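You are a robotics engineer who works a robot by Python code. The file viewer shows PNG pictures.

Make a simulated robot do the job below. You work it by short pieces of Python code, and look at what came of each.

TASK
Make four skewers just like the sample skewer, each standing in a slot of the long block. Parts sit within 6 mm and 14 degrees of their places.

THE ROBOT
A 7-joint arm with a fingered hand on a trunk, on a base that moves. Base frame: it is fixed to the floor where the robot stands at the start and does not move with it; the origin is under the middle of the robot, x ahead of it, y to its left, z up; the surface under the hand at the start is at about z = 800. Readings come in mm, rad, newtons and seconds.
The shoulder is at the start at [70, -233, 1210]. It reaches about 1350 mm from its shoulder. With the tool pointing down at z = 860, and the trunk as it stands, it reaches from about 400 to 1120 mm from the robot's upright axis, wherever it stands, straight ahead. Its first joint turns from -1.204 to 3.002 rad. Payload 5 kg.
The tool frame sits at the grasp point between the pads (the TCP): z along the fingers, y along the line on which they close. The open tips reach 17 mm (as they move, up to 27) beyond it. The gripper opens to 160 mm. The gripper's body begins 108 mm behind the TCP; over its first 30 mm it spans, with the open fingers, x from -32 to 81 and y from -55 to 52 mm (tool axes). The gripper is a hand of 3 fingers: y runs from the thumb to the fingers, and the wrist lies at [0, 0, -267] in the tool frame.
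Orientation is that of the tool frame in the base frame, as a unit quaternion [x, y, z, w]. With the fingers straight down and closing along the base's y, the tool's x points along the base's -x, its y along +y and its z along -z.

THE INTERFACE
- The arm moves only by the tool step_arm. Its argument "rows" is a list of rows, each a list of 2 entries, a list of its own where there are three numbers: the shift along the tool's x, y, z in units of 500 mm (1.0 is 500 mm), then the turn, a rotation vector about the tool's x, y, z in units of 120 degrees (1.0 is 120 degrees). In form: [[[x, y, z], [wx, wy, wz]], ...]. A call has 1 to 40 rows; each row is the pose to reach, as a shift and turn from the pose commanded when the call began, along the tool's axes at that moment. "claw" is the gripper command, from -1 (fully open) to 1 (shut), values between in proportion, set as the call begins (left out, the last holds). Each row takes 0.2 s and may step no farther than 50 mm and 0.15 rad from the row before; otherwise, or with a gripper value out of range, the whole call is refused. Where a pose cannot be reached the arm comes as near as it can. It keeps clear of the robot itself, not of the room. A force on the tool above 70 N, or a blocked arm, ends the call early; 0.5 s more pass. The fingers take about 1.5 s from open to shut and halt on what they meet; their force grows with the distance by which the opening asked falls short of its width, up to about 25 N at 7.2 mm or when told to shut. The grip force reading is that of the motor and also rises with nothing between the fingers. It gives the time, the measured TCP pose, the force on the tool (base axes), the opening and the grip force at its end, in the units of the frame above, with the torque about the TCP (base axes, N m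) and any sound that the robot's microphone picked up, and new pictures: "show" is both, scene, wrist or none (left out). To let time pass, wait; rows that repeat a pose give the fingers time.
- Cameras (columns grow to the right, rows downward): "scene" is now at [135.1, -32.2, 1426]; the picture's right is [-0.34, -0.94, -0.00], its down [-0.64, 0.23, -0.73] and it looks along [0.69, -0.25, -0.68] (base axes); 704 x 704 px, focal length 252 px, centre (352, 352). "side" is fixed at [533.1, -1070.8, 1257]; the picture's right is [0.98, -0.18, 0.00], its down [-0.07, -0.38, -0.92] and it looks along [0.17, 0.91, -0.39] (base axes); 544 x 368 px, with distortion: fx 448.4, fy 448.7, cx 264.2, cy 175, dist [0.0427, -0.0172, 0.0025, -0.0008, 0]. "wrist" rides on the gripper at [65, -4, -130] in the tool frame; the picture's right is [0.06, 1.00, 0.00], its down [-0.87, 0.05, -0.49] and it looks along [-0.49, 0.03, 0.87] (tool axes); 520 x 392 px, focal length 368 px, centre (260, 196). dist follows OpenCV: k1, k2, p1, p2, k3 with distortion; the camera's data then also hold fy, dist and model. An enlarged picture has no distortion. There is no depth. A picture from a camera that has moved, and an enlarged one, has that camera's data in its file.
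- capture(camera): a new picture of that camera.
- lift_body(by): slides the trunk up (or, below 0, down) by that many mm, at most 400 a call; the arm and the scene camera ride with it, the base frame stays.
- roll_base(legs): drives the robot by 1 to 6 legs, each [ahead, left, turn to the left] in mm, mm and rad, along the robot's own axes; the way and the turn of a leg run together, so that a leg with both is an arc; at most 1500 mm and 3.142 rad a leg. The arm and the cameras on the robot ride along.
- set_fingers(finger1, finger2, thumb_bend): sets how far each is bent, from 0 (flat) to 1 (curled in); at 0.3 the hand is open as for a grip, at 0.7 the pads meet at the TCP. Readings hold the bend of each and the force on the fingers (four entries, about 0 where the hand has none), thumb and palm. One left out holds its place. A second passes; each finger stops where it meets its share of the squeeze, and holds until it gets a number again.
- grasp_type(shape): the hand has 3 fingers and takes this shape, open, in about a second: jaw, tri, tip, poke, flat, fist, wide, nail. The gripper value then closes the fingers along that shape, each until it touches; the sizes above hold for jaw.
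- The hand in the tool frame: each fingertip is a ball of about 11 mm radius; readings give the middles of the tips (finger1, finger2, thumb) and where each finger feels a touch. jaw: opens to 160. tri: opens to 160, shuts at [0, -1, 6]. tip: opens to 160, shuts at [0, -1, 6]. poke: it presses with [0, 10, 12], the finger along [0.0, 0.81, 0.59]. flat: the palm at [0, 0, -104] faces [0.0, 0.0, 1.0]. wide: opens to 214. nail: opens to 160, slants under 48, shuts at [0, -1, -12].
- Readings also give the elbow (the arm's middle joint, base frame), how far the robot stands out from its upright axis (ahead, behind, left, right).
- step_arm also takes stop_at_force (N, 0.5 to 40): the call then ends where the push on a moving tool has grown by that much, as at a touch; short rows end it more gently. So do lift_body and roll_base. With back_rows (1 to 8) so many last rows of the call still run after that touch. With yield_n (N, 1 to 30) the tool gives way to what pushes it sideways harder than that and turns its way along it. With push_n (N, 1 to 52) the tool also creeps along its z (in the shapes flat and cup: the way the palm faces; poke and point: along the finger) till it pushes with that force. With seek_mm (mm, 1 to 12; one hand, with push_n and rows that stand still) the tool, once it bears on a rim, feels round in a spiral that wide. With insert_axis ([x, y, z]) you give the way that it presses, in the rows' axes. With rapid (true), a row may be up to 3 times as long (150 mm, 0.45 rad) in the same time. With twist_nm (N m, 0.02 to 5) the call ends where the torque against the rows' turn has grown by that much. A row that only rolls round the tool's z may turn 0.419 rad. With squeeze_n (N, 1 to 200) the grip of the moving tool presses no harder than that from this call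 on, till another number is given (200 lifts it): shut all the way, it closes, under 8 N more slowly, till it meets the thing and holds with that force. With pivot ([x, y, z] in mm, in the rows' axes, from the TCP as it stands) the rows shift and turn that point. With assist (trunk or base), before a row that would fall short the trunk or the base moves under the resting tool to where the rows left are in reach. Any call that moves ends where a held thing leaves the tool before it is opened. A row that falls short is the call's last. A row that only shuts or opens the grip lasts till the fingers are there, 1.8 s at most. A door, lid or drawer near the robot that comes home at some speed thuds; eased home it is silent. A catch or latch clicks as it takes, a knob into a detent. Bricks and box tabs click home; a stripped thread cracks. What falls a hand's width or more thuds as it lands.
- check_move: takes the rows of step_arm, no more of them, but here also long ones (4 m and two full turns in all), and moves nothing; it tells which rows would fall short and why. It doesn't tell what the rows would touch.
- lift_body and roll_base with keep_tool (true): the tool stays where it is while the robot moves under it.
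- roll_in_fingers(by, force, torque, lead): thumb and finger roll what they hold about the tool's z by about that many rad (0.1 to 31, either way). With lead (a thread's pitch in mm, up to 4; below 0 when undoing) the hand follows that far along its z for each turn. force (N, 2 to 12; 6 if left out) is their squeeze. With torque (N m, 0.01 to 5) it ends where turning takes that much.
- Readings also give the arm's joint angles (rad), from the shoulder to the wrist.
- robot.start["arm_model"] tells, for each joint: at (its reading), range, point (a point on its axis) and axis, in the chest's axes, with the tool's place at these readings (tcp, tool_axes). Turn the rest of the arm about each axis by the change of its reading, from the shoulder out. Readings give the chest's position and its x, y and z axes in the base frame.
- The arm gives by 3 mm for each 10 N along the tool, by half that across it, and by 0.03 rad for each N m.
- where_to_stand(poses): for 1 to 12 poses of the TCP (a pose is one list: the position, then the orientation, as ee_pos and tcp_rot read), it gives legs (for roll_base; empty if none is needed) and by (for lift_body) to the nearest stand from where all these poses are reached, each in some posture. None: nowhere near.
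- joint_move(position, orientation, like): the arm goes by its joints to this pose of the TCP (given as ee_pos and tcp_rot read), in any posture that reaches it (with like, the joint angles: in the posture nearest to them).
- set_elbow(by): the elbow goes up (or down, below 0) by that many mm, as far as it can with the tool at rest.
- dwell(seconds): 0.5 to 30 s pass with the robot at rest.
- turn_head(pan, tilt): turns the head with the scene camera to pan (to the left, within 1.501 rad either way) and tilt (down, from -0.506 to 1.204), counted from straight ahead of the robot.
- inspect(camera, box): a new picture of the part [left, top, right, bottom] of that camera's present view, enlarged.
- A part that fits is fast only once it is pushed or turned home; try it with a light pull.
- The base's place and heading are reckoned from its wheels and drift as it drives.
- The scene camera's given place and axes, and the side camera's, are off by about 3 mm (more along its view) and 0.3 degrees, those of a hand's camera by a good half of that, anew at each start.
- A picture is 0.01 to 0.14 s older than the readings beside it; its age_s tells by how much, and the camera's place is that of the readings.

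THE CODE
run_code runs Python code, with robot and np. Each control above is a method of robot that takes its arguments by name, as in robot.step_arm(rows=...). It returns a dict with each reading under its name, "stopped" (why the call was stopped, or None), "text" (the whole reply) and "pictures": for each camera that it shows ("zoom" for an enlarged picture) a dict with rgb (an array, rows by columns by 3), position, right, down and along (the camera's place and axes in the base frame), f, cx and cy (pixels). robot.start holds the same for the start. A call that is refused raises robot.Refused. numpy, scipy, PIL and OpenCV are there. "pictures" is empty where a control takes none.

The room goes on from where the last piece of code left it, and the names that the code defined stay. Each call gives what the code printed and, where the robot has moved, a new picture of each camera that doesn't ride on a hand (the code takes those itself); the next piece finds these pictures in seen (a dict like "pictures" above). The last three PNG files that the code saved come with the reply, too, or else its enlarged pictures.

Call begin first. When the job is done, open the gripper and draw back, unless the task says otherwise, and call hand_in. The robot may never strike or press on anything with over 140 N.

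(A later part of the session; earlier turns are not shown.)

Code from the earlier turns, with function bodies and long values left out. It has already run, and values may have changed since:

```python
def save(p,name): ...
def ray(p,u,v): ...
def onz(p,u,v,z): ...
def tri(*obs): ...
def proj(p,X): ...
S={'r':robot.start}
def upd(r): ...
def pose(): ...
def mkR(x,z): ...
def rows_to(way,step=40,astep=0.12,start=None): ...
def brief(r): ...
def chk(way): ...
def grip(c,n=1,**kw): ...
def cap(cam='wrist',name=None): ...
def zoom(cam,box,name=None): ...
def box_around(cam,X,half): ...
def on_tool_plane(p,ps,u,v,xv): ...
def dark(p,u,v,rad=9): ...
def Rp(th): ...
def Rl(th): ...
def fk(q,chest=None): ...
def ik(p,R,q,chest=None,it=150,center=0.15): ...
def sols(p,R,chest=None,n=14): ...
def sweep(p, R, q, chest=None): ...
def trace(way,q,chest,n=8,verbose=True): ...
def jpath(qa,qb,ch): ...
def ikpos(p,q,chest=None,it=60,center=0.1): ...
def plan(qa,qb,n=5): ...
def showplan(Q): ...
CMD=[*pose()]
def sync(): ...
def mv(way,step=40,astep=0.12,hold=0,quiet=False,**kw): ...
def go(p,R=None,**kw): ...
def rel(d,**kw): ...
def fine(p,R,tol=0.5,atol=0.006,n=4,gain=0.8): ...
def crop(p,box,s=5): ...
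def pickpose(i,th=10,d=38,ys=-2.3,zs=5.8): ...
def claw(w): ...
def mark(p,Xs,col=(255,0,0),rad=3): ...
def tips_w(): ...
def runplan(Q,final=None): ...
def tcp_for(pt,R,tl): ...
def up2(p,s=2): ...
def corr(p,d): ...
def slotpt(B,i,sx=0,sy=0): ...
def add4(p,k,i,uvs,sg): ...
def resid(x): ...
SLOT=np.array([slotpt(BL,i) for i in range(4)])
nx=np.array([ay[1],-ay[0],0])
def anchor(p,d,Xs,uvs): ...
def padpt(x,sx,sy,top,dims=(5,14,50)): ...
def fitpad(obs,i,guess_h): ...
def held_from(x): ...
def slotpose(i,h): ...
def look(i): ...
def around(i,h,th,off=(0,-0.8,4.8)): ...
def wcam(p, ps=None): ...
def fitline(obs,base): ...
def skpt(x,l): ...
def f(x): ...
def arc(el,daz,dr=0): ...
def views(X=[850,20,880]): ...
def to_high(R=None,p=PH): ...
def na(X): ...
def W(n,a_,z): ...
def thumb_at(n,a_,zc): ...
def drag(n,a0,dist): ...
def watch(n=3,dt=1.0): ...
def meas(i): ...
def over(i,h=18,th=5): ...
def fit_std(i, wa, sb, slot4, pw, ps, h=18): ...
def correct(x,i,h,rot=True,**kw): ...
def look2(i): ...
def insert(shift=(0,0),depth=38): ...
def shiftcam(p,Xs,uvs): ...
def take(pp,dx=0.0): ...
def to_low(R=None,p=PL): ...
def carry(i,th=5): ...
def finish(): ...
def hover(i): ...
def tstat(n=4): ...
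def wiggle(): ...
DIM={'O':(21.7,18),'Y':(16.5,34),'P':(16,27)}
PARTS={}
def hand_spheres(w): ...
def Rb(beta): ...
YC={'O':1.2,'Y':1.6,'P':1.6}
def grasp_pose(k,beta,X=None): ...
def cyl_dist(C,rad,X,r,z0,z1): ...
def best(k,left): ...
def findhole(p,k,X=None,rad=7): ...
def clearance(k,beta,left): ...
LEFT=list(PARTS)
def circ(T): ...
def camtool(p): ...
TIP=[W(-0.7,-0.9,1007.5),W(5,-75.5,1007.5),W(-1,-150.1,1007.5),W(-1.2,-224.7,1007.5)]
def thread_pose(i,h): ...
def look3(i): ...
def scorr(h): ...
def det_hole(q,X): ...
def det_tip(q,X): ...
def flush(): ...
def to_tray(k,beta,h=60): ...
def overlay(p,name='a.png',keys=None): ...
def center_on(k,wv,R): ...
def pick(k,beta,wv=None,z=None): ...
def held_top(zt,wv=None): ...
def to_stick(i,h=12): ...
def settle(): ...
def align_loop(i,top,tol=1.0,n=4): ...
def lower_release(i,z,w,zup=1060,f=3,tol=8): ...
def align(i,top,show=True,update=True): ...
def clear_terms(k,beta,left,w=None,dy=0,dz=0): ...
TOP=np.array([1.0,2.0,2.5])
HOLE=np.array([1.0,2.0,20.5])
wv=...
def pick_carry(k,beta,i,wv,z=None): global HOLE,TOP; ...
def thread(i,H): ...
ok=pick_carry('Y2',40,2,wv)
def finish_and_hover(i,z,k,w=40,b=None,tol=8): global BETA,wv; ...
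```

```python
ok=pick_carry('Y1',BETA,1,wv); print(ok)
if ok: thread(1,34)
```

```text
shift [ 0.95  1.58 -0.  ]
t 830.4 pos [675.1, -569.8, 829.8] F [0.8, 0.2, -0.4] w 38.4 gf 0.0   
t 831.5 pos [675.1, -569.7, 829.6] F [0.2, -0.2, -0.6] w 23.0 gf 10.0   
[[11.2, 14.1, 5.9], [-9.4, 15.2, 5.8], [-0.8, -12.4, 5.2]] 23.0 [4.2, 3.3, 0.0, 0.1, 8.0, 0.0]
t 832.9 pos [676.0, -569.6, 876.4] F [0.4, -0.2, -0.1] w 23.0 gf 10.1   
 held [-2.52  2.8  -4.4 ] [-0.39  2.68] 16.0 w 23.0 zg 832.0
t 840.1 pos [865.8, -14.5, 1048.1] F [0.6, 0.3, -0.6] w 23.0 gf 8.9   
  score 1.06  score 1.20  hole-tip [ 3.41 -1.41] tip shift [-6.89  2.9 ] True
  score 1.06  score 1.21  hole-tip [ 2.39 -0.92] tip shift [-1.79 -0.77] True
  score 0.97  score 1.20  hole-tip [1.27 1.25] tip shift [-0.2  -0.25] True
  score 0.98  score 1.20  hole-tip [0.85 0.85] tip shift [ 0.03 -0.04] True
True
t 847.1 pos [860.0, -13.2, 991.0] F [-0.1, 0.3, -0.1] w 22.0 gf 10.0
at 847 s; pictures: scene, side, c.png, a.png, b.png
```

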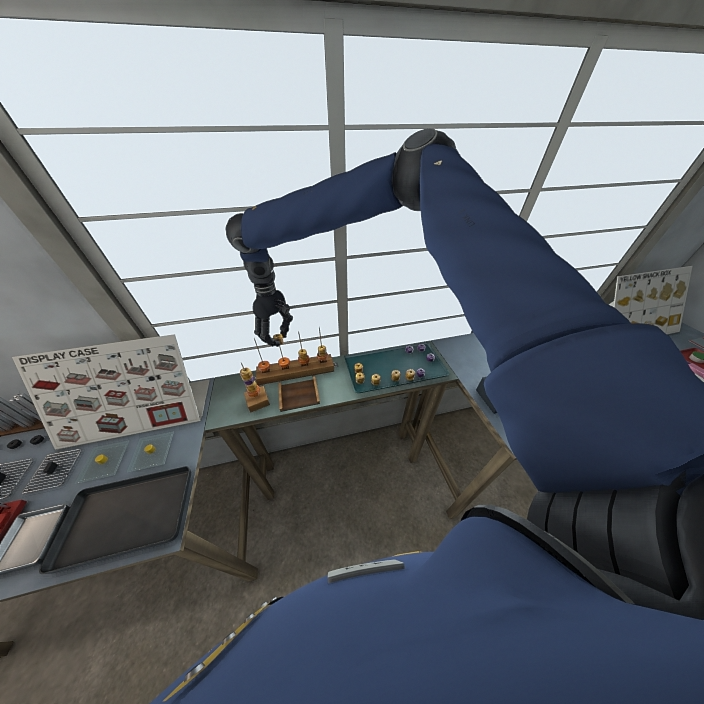

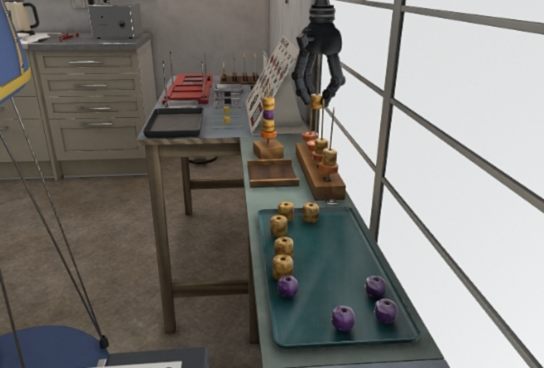

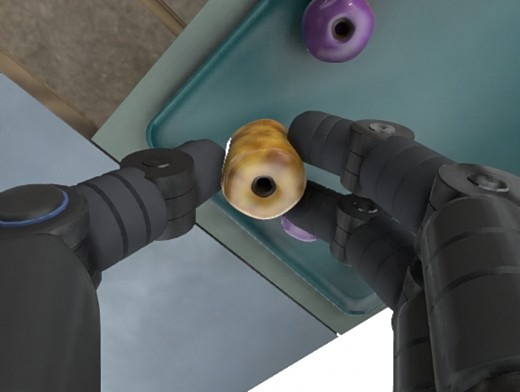

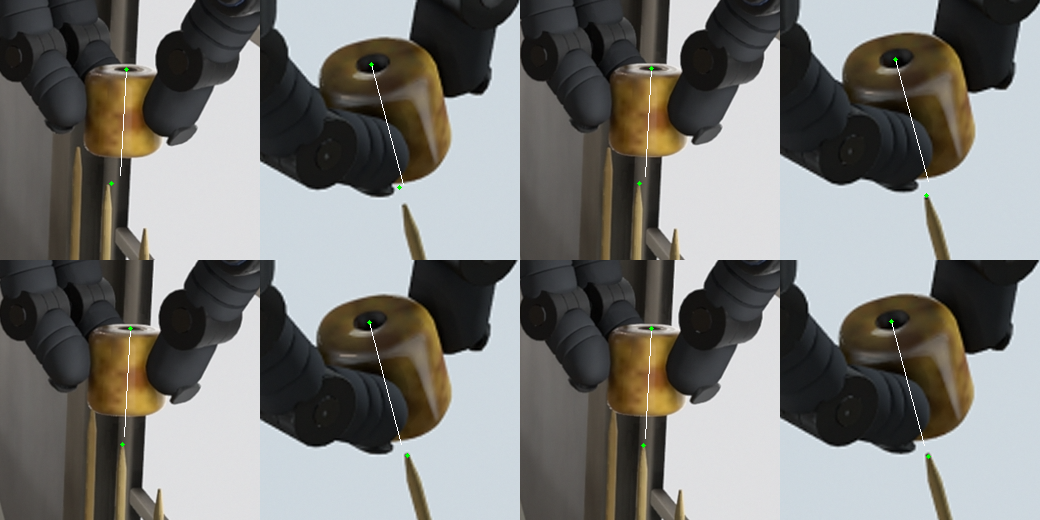

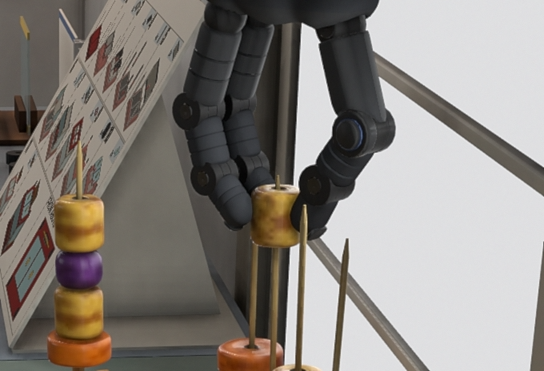

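```python
print(S['r']['chest position'])
for b in (-60,-50,-45,40,45,50,55,60,120,130,135,140): print(b,clear_terms('Y3',b,LEFT,36))
finish_and_hover(1,910,'Y3',w=37,b=50)
print(S['r']['chest position'],S['r']['joint angles'])
```

```text
[7.6, -3.8, 1344.2]
-60 [('Y5', 0.6), ('rim', 5.2), ('P4', 14.9)]
-50 [('Y5', -5.3), ('rim', 5.2), ('P4', 9.4)]
-45 [('Y5', -7.6), ('rim', 5.2), ('P4', 6.5)]
40 [('P4', -0.4), ('Y5', -0.2), ('rim', 3.4)]
45 [('P4', 2.5), ('Y5', 3.0), ('rim', 3.4)]
50 [('rim', 3.4), ('P4', 5.5), ('Y5', 6.1)]
55 [('rim', 3.4), ('P4', 8.4), ('Y5', 9.0)]
60 [('rim', 3.4), ('P4', 11.2), ('Y5', 11.6)]
120 [('P4', -1.2), ('rim', 3.4), ('Y5', 15.7)]
130 [('P4', -6.2), ('rim', 3.4), ('Y5', 9.3)]
135 [('P4', -8.9), ('rim', 3.4), ('Y5', 6.2)]
140 [('P4', -11.2), ('Y5', 3.2), ('rim', 3.4)]
t 850.8 pos [864.1, -13.0, 910.4] F [-1.4, 0.6, -0.8] w 22.5 gf 9.8   
t 852.4 pos [864.1, -12.9, 910.6] F [-0.3, -1.0, -0.7] w 38.1 gf 0.1   
t 858.8 pos [862.0, -12.9, 1060.3] F [0.0, -0.2, 0.3] w 38.1 gf 0.0   
Y3 50 [('rim', 3.4), ('P4', 5.5), ('Y5', 6.2)]
t 859.4 pos [862.2, -13.0, 1059.9] F [0.2, -0.4, 0.3] w 36.8 gf 0.0   
t 863.1 pos [675.0, -467.5, 890.9] F [-0.2, 0.6, -0.4] w 36.4 gf 0.0   
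[5.4, -7.2, 1345.2] [1.904, 1.054, -2.238, 1.901, -1.166, 0.028, 0.023]
at 864 s; pictures: scene, side, b.png, a.png
```

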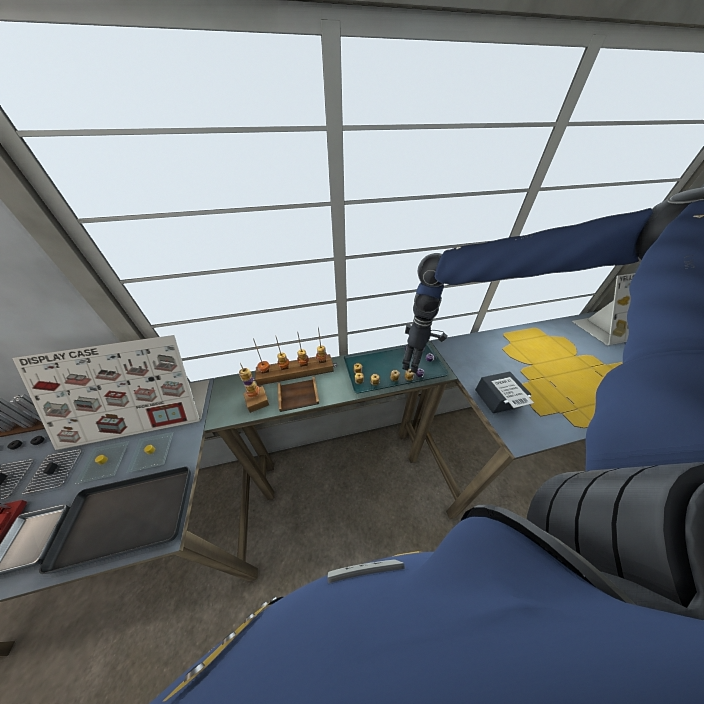

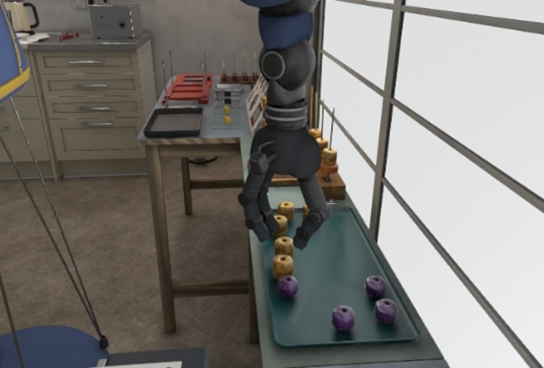

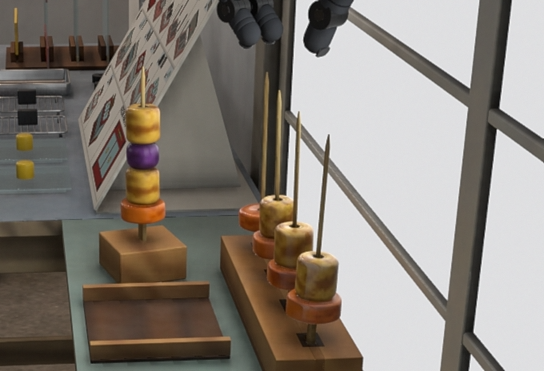

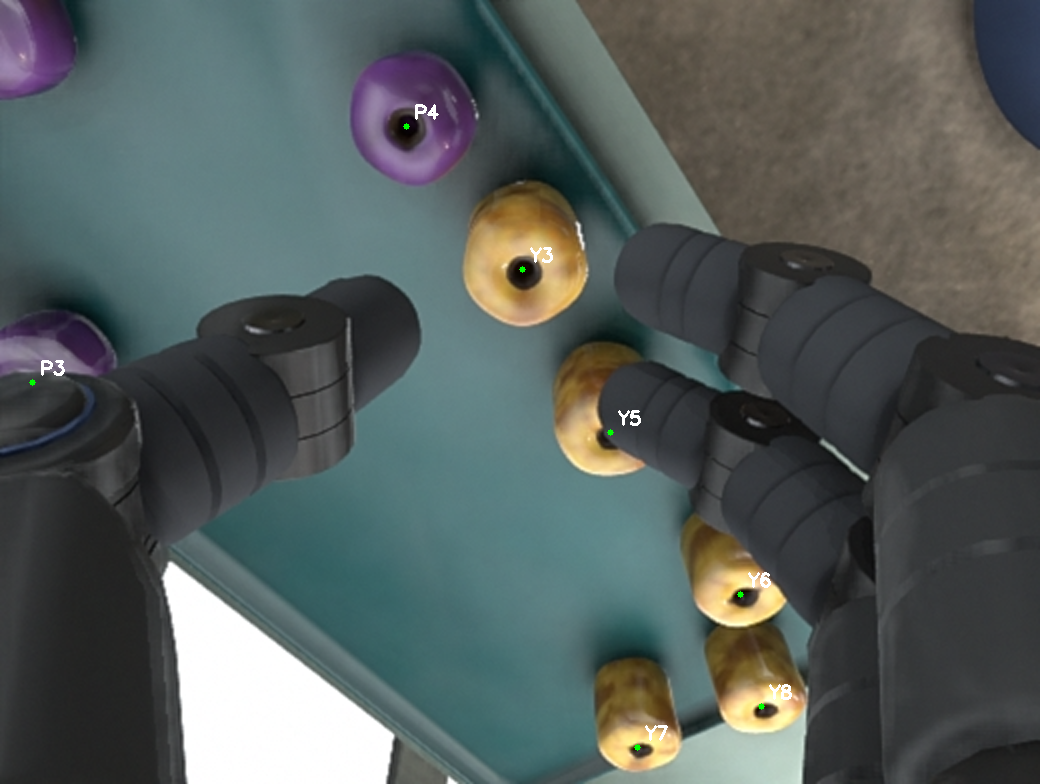

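```python
BETA=70; p,R=grasp_pose('Y3',BETA); go(p+[0,0,55],R); settle(); wv=cap('wrist')
ok=pick_carry('Y3',BETA,0,wv,z=834); print(ok)
if ok: thread(0,34)
```

```text
t 864.7 pos [674.7, -464.7, 885.9] F [0.5, 0.4, 0.1] w 36.4 gf 0.2   
 shift [ 1.79  1.25 -0.  ]
t 867.8 pos [677.8, -462.3, 833.7] F [-0.9, -0.5, 0.0] w 36.4 gf 0.0   
t 868.8 pos [677.7, -462.4, 833.8] F [0.0, 0.6, 0.8] w 22.2 gf 8.7   
[[10.4, 16.4, 5.9], [-10.6, 13.1, 6.0], [1.4, -13.6, 5.0]] 22.2 [3.1, 3.3, 0.1, 0.0, 6.6, 0.0]
t 870.3 pos [679.0, -465.2, 877.1] F [0.8, -0.2, -0.7] w 21.9 gf 10.2   
 held [ 0.11  2.73 -2.4 ] [0.85 3.16] 16.3 w 21.9 zg 834.0
t 875.8 pos [870.5, 62.8, 1049.8] F [-0.9, 0.8, -0.4] w 21.9 gf 9.9   
  score 0.91  score 1.01  hole-tip [-0.35  2.61] tip shift [-1.56  0.15] True
  score 0.90  score 1.02  hole-tip [ 0.66 -0.02] tip shift [-0.05 -0.13] True
True
t 881.3 pos [868.6, 59.1, 994.3] F [1.0, 0.1, -0.8] w 21.9 gf 9.4
at 881 s; pictures: scene, side, c.png, a.png, b.png
```

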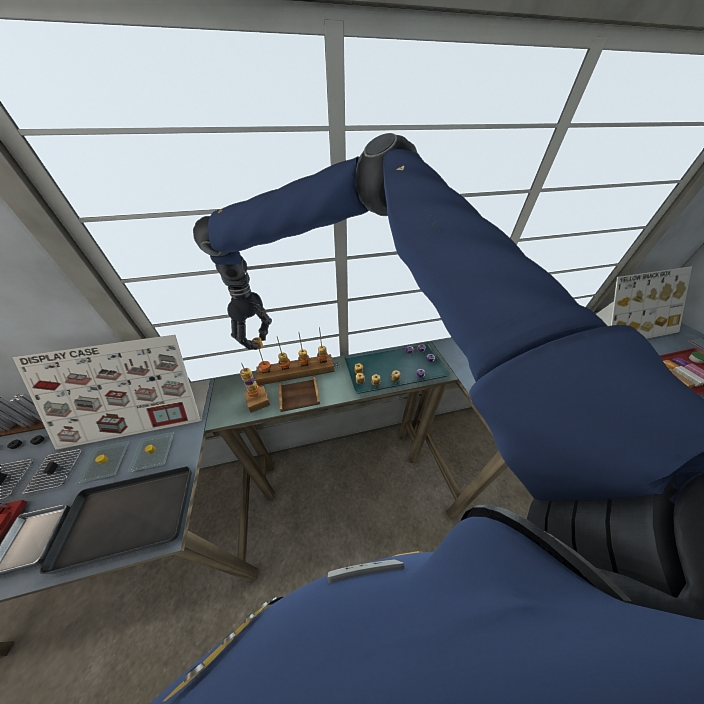

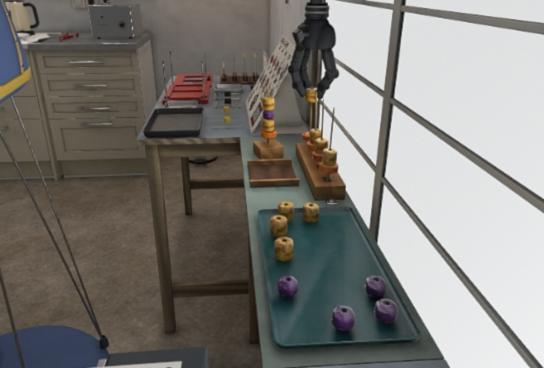

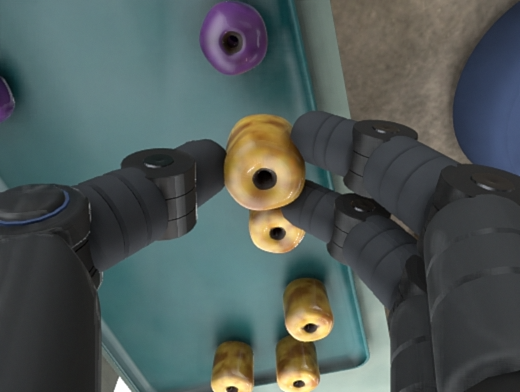

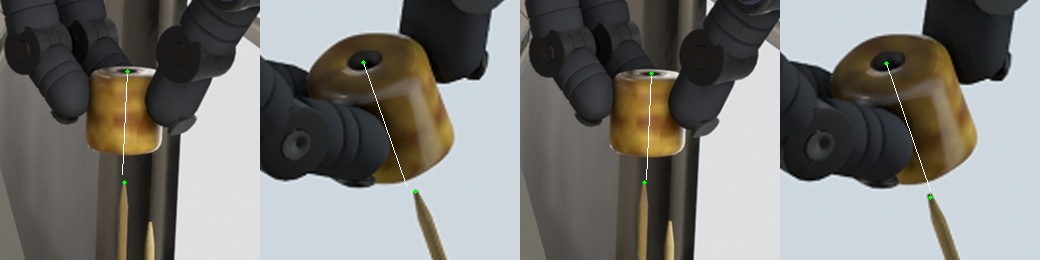

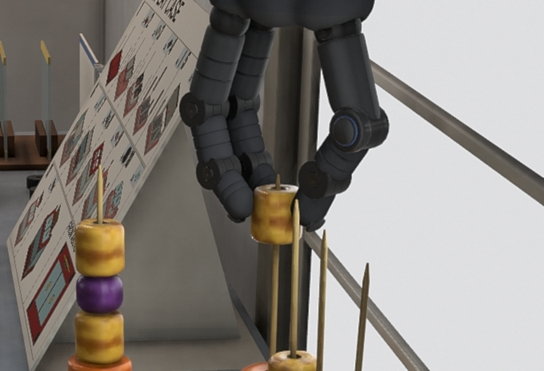

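```python
finish_and_hover(0,910,None)
YC['P']=2.4
for k in ('P1','P2','P3','P4'):
    res=sorted([(clear_terms(k,b,LEFT,36)[0][1],b,clear_terms(k,b,LEFT,36)) for b in range(-60,181,5)],reverse=True)[:7]
    print(k,np.round(na(PARTS[k]),1)); [print('   ',b,t) for _,b,t in res]
```

```text
t 885.8 pos [871.3, 61.8, 911.1] F [-0.6, -0.7, -0.6] w 21.9 gf 10.3   
t 887.3 pos [871.3, 61.8, 911.1] F [0.2, -0.9, -0.4] w 39.1 gf 0.0   
t 893.7 pos [869.6, 59.5, 1062.1] F [-0.2, 0.0, 0.2] w 39.1 gf 0.1   
P1 [  -6.6 -656.9  828.3]
    55 [('rim', 2.2), ('P2', 3.1), ('P3', 4.2)]
    50 [('P3', 0.9), ('rim', 2.3), ('P2', 6.3)]
    60 [('P2', 0.3), ('rim', 0.8), ('P3', 7.2)]
    -55 [('rim', -1.2), ('P3', 1.3), ('P2', 7.2)]
    -60 [('rim', -1.3), ('P3', 4.6), ('P2', 4.7)]
    -50 [('P3', -2.0), ('rim', -1.1), ('P2', 9.9)]
    65 [('P2', -2.1), ('rim', -0.7), ('P3', 9.8)]
P2 [ -71.6 -667.3  828.3]
    75 [('rim', 3.0), ('P1', 6.2), ('P4', 31.8)]
    70 [('rim', 1.9), ('P1', 8.9), ('P4', 30.3)]
    80 [('rim', 1.1), ('P1', 3.8), ('P4', 33.7)]
    65 [('rim', 0.6), ('P1', 11.8), ('P4', 29.5)]
    85 [('rim', -0.5), ('P1', 1.9), ('P4', 36.1)]
    90 [('rim', -1.6), ('P1', 0.5), ('P4', 38.9)]
    60 [('rim', -1.8), ('P1', 14.9), ('P4', 29.2)]
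P3 [  -4.5 -600.7  828.3]
    35 [('P1', 6.2), ('rim', 6.4), ('win', 28.1)]
    40 [('rim', 4.6), ('P1', 9.4), ('win', 25.0)]
    45 [('rim', 3.1), ('P1', 12.7), ('win', 20.8)]
    30 [('P1', 3.1), ('rim', 8.4), ('win', 27.3)]
    50 [('rim', 1.9), ('P1', 16.0), ('win', 16.9)]
    125 [('rim', 0.3), ('P1', 1.3), ('win', 13.4)]
    55 [('rim', 0.3), ('win', 13.4), ('P1', 19.3)]
P4 [-141.5 -589.7  828.3]
    -15 [('rim', 9.0), ('Y5', 25.0), ('P2', 60.1)]
    -20 [('rim', 6.9), ('Y5', 24.5), ('P2', 63.7)]
    -10 [('rim', 6.7), ('Y5', 26.3), ('P2', 56.6)]
    -25 [('rim', 4.8), ('Y5', 24.6), ('P2', 67.2)]
    -5 [('rim', 4.6), ('Y5', 28.1), ('P2', 53.0)]
    -30 [('rim', 3.0), ('Y5', 25.4), ('P2', 70.6)]
    180 [('rim', 2.6), ('Y5', 25.3), ('P2', 35.6)]
at 894 s; pictures: scene, side, b.png
```

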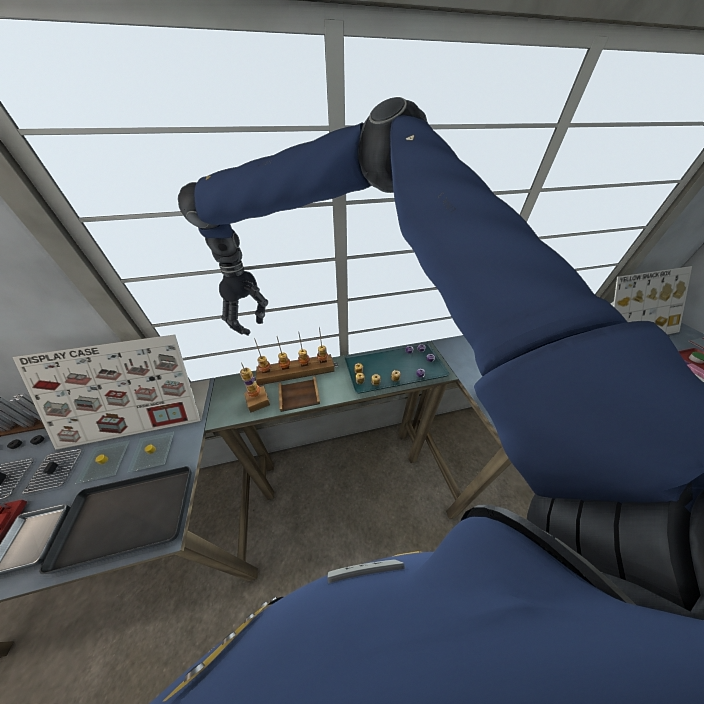

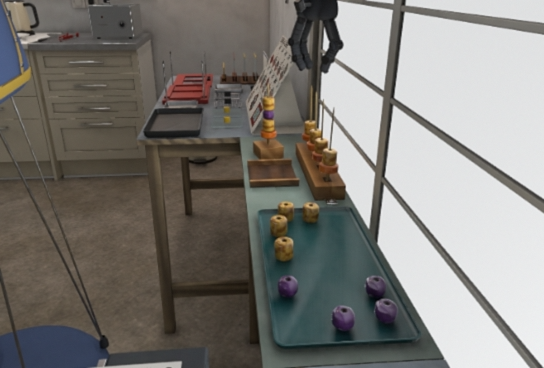

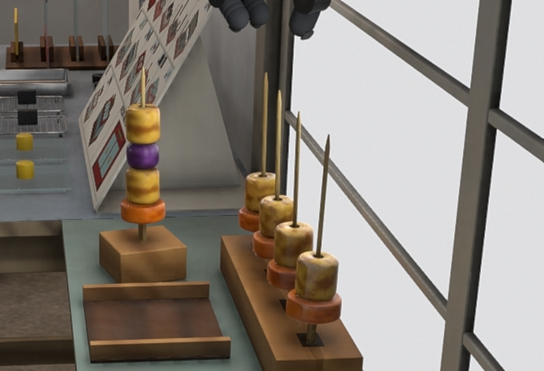

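```python
grip(claw(37),2); BETA=-15; to_tray('P4',BETA); settle(); wv=cap('wrist'); overlay(wv)
print(findhole(wv,'P4')[0]-PARTS['P4'])
```

```text
t 894.5 pos [870.1, 59.8, 1061.6] F [0.6, 0.1, -0.3] w 37.7 gf 0.0   
t 898.7 pos [672.9, -510.7, 884.2] F [-0.4, 0.3, -0.5] w 38.0 gf 0.0   
[1.87 0.84 0.  ]
at 899 s; pictures: scene, side, a.png
```

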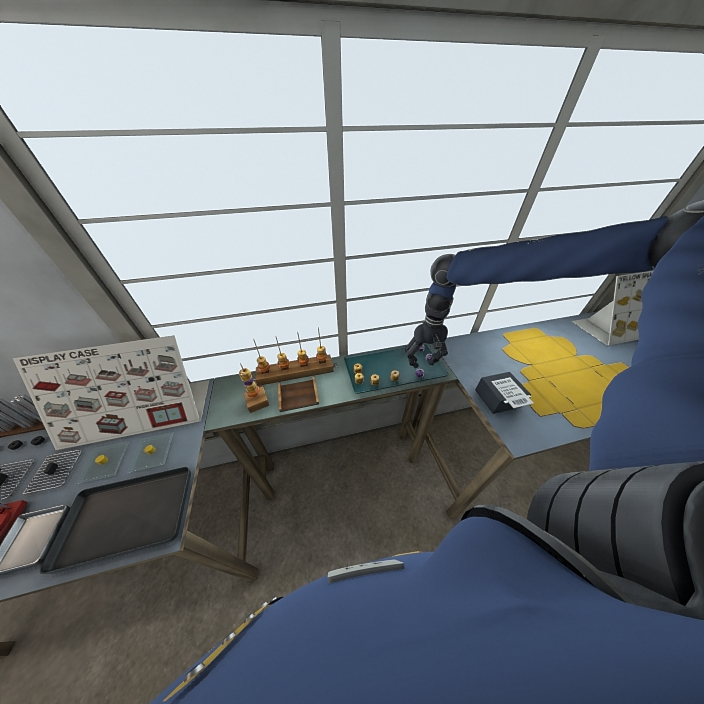

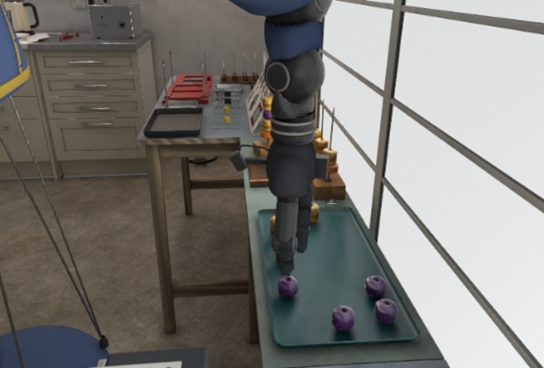

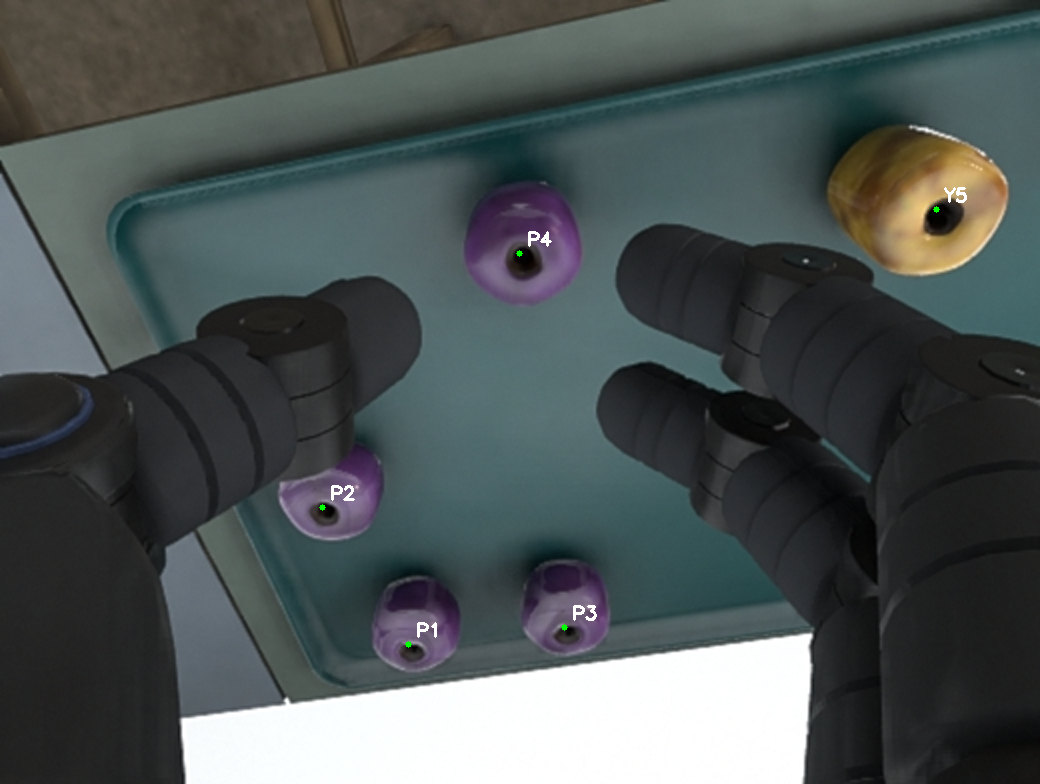

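```python
r=pick('P4',BETA,wv,823.5)
if r is not None:
    zg=CMD[0][2]; print(zg)
    r=rel([0,0,15],step=5); settle(); settle()
    wv=cap('wrist'); up2(wv,'a.png') if False else save(wv,'a.png'); print(held_top(zg-829.4,wv), circ(S['r']['touch']),S['r']['touch'],S['r']['width'])
    zoom('side',box_around('side',CMD[0],45),'b.png')
```

```text
shift [-0.62  0.02 -0.  ]
t 902.1 pos [671.1, -511.2, 823.7] F [-0.3, 0.0, 0.8] w 38.0 gf 0.1   
t 903.3 pos [671.4, -511.0, 823.5] F [0.7, -1.1, 0.0] w 23.7 gf 7.2   
[[8.9, 15.3, 6.0], [-11.2, 14.2, 5.9], [0.7, -13.3, 3.6]] 23.7 [1.7, 3.8, 0.0, 0.0, 5.1, 0.0]
823.5
t 904.3 pos [671.7, -510.8, 839.5] F [0.9, -0.2, 0.3] w 23.6 gf 6.9   
(array([-1.54,  2.95, -5.91]), (np.float64(264.24285714285713), np.float64(187.47142857142856))) (array([-0.55,  2.8 ]), np.float64(15.455477388278757)) [[8.4, 15.4, 5.8], [-11.5, 13.7, 6.6], [0.8, -12.6, 4.3]] 23.6
at 905 s; pictures: scene, side, a.png, b.png
```

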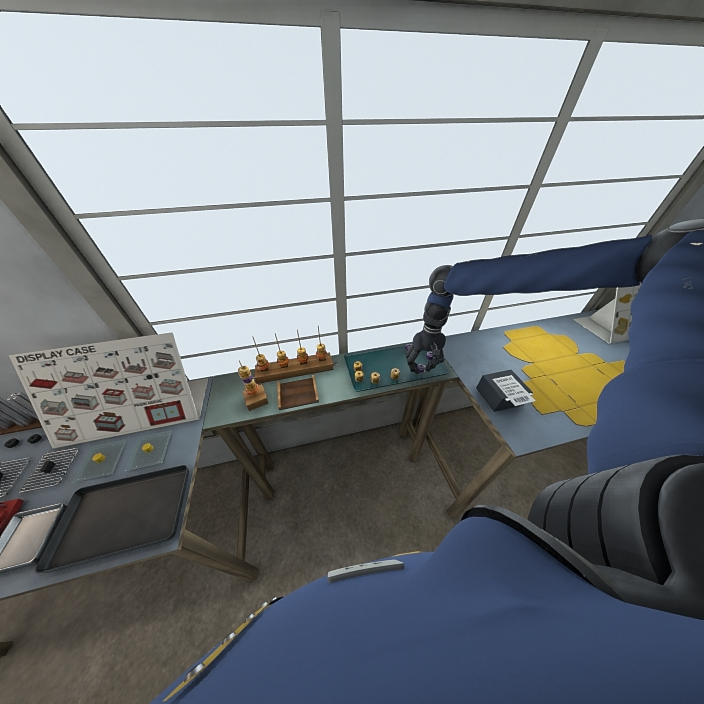

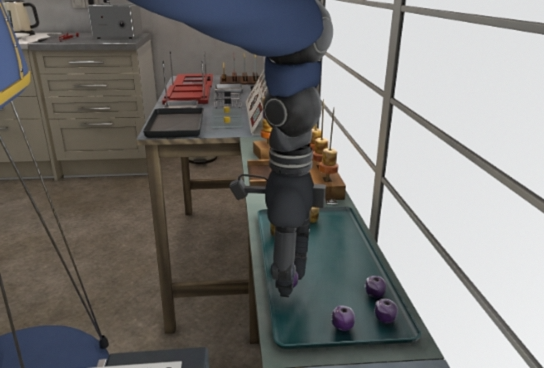

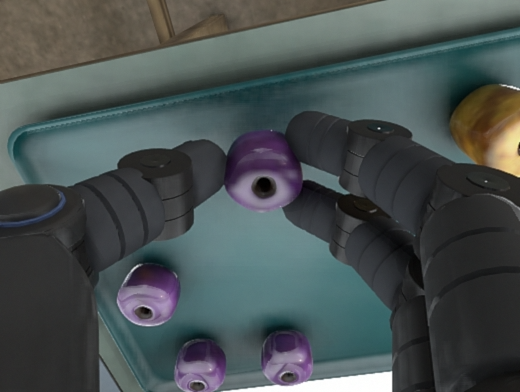

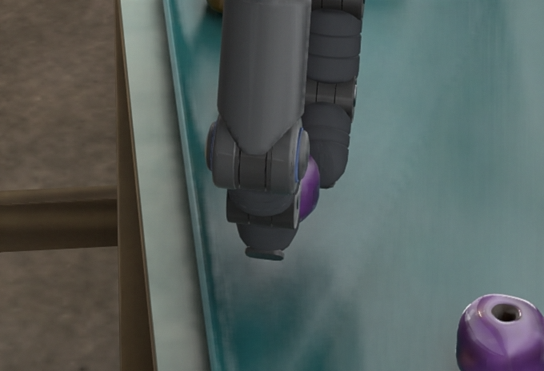

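```python
LEFT.remove('P4')
TOP=np.array([-1.2,2.9,-5.9]); HOLE=np.array([-1.0,2.9,21.1])
to_stick(3,12); print(S['r']['chest position'])
ok=align_loop(3,TOP); flush(); print(ok)
```

```text
t 910.5 pos [852.5, -161.5, 1041.7] F [0.1, 0.1, -0.1] w 22.0 gf 7.1   
[6.4, -3.9, 1335.8]
  score 1.20  score 0.94  hole-tip [0.13 2.38] tip shift [ 0.4  -0.37] True
  score 1.20  score 0.93  hole-tip [-0.12  0.92] tip shift [-0.02 -0.04] True
True
at 912 s; pictures: scene, side, a.png
```

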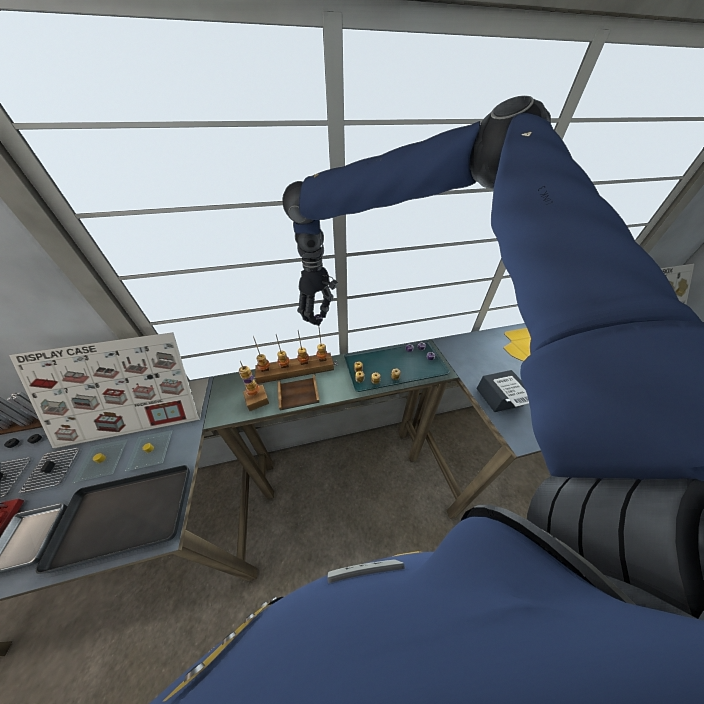

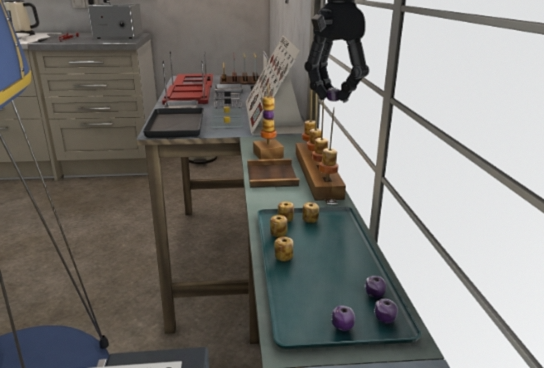

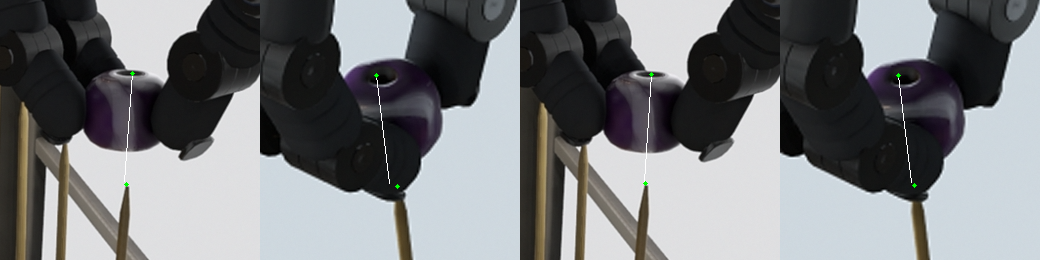

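```python
thread(3,27)
```

```text
t 915.0 pos [851.8, -163.0, 989.5] F [0.0, 0.5, -0.3] w 22.0 gf 7.3
at 915 s; pictures: scene, side, b.png
```

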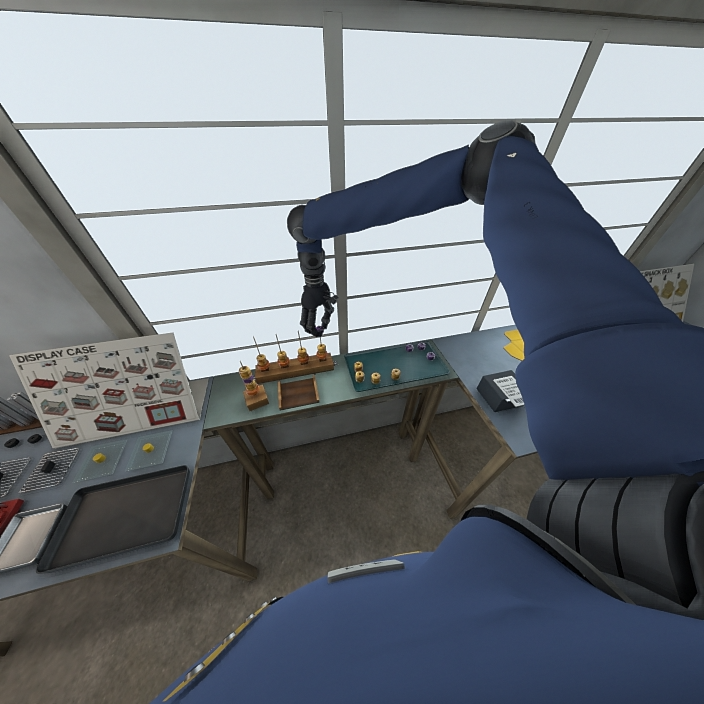

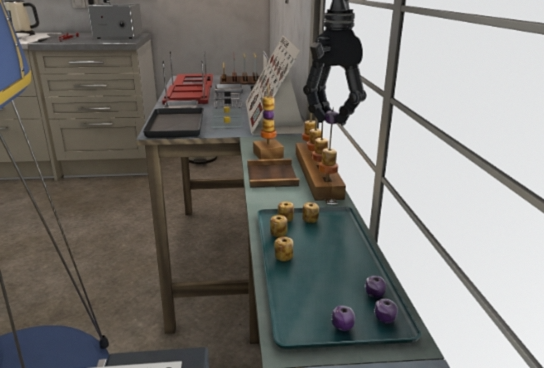

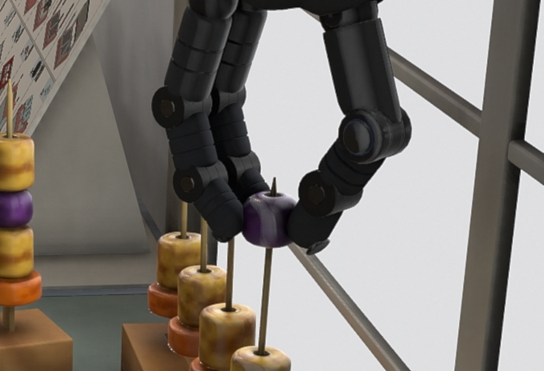

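```python
ok=finish_and_hover(3,931,None)
if ok:
    r=upd(robot.lift_body(by=25)); CMD[0]=CMD[0]+[0,0,25]; brief(r); print(CMD[0],r['chest position'])
    rel([0,0,-20],quiet=True)
    grip(claw(37),2); BETA=36; to_tray('P3',BETA); settle(); wv=cap('wrist'); overlay(wv)
```

```text
t 917.9 pos [849.0, -165.7, 929.9] F [-0.3, 0.1, 1.0] w 21.8 gf 7.1   
t 919.4 pos [849.0, -165.7, 930.3] F [-0.2, 0.0, -0.9] w 39.5 gf 0.1   
t 925.0 pos [849.0, -164.1, 1060.1] F [0.0, 0.4, 0.6] w 39.5 gf 0.0   
t 926.0 pos [849.4, -162.5, 1083.7] F [-0.5, -0.2, -1.0] w 39.5 gf 0.1   
[ 849.11 -163.54 1085.  ] [7.0, -4.4, 1358.5]
t 927.6 pos [848.0, -163.2, 1064.6] F [-0.2, -0.7, 0.0] w 37.5 gf 0.0   
t 931.0 pos [810.8, -534.4, 880.9] F [1.0, 0.5, -0.2] w 37.8 gf 0.1
at 932 s; pictures: scene, side, b.png, a.png
```

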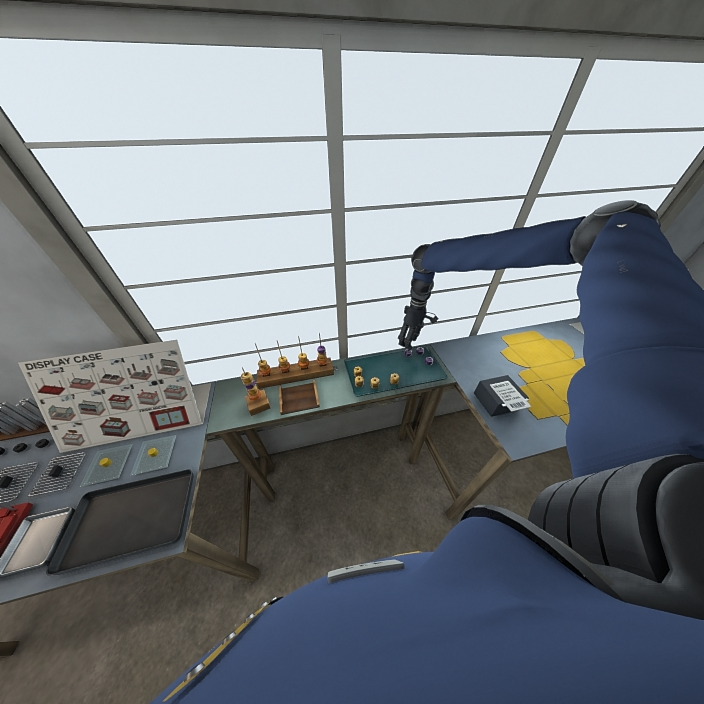

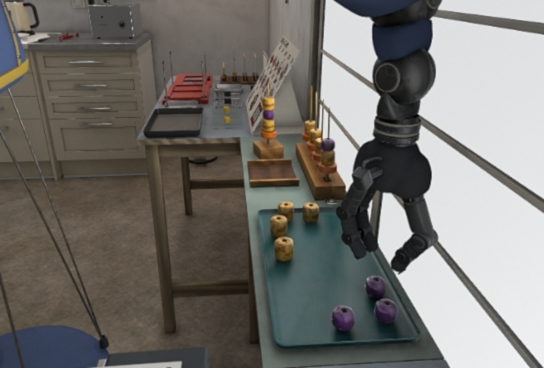

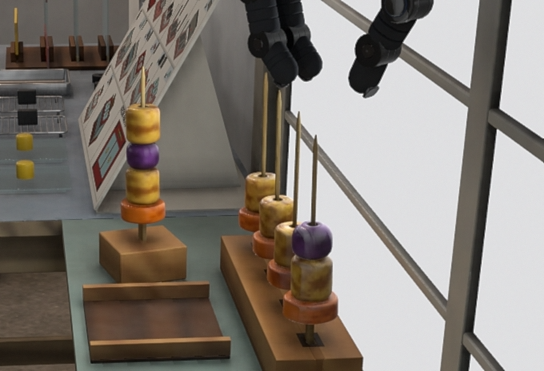

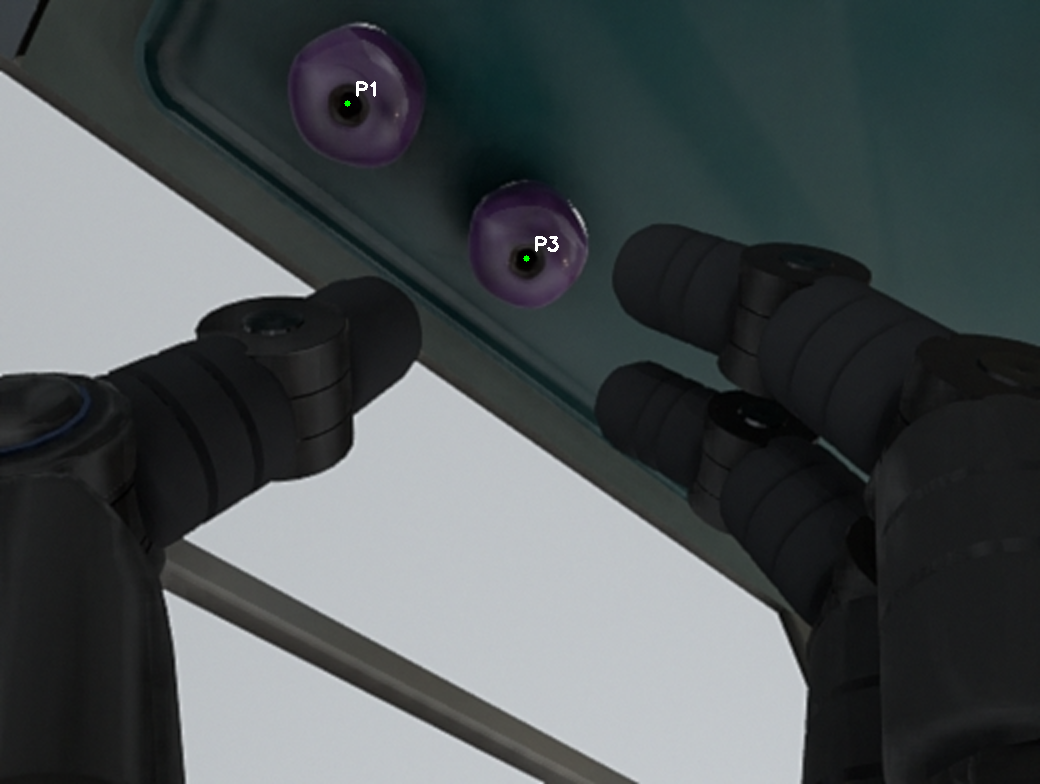

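```python
def reset_tip(i): TIP[i]=np.array([SLOT[i][0],SLOT[i][1]+0.5,1007.5])
reset_tip(2)
ok=pick_carry('P3',BETA,2,wv,z=824); print(ok)
if ok: thread(2,27)
```

```text
shift [-0.88  0.12 -0.  ]
t 934.4 pos [808.2, -534.7, 824.2] F [-0.4, -0.4, -1.1] w 37.8 gf 0.1   
t 935.9 pos [808.0, -534.6, 824.2] F [0.0, -0.5, -0.1] w 22.7 gf 7.3   
[[11.1, 12.1, 6.0], [-9.3, 14.1, 5.9], [-1.2, -13.6, 5.3]] 22.7 [1.8, 2.7, 0.0, 0.0, 4.8, 0.0]
t 937.4 pos [807.7, -533.7, 870.6] F [-1.0, 0.7, 0.2] w 23.1 gf 7.0   
 held [-1.53  2.65 -5.4 ] [0.26 1.25] 15.5 w 23.1 zg 824.0
t 942.2 pos [854.1, -86.3, 1040.3] F [-0.6, 0.6, 0.4] w 22.4 gf 6.6   
  score 1.23  score 1.01  hole-tip [2.92 1.64] tip shift [-3.33  0.24] True
  score 1.26  score 1.02  hole-tip [0.03 0.84] tip shift [-0.21 -0.29] True
True
t 946.7 pos [852.9, -86.4, 991.3] F [-0.2, -0.1, -0.9] w 22.4 gf 7.0
at 947 s; pictures: scene, side, c.png, a.png, b.png
```

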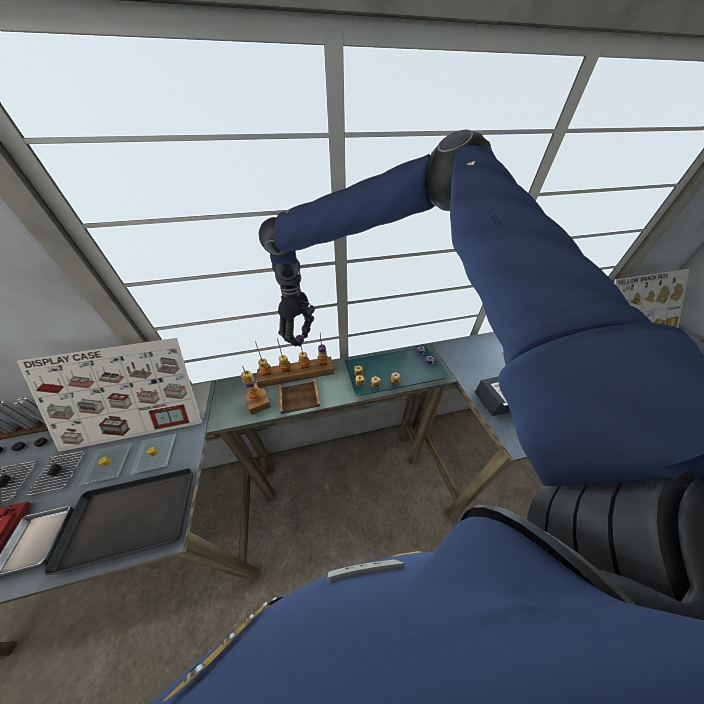

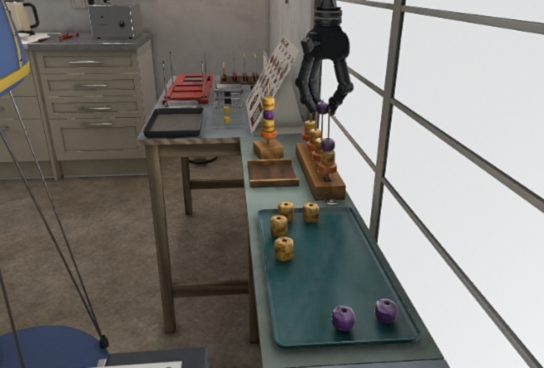

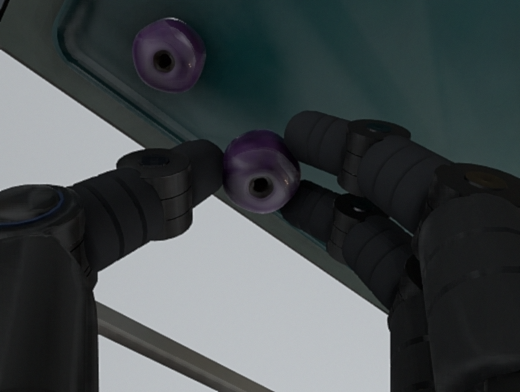

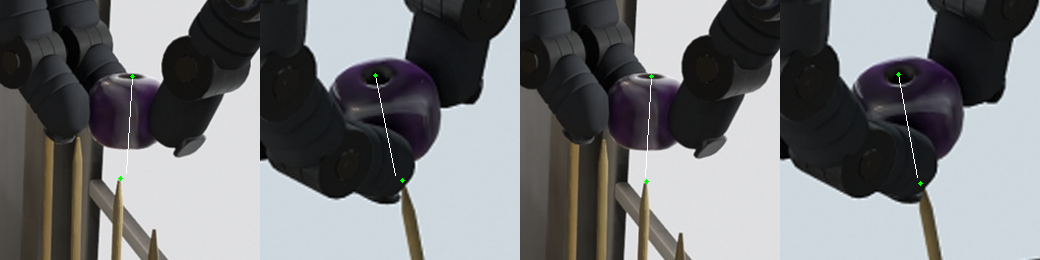

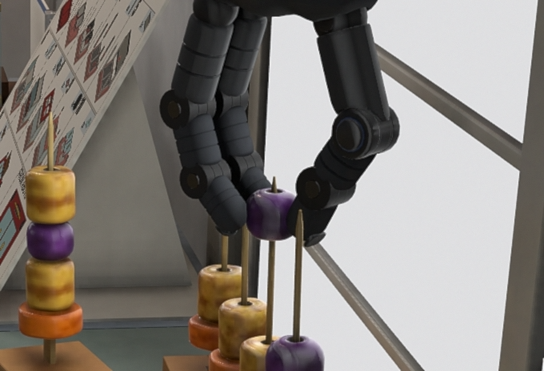

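```python
for k in ('P1','P2'):
    res=sorted([(clear_terms(k,b,LEFT,35)[0][1],b,clear_terms(k,b,LEFT,35)) for b in range(-60,181,3)],reverse=True)[:5]
    print(k,np.round(na(PARTS[k]),1)); [print('   ',b,t) for _,b,t in res]
finish_and_hover(2,931.5,'P1',w=35,b=51)
```

```text
P1 [  -6.6 -656.9  828.3]
    51 [('rim', 2.7), ('P2', 5.7), ('win', 18.5)]
    54 [('rim', 2.6), ('P2', 3.8), ('win', 16.4)]
    57 [('rim', 2.0), ('P2', 2.1), ('win', 14.5)]
    48 [('rim', 1.9), ('P2', 7.7), ('win', 20.8)]
    45 [('rim', 1.3), ('P2', 9.7), ('win', 23.1)]
P2 [ -71.6 -667.3  828.3]
    75 [('rim', 2.9), ('P1', 6.5), ('win', 71.2)]
    72 [('rim', 2.6), ('P1', 8.0), ('win', 72.1)]
    78 [('rim', 1.7), ('P1', 5.1), ('win', 70.4)]
    69 [('rim', 1.7), ('P1', 9.7), ('win', 73.3)]
    66 [('rim', 0.9), ('P1', 11.4), ('win', 74.6)]
t 949.6 pos [854.4, -86.8, 932.6] F [1.0, 0.9, -0.1] w 22.4 gf 6.8   
t 951.1 pos [854.4, -86.8, 932.7] F [-0.1, 0.2, -0.2] w 38.3 gf 0.1   
t 956.8 pos [853.5, -88.6, 1060.8] F [-0.5, -0.1, -0.5] w 38.3 gf 0.0   
P1 51 [('rim', 2.7), ('P2', 5.7), ('win', 18.5)]
t 957.3 pos [853.6, -88.7, 1060.5] F [0.3, -0.1, 0.1] w 35.0 gf 0.0   
t 961.3 pos [801.1, -590.0, 881.5] F [-0.2, -0.2, 0.2] w 34.7 gf 0.1
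at 962 s; pictures: scene, side, b.png, a.png
```

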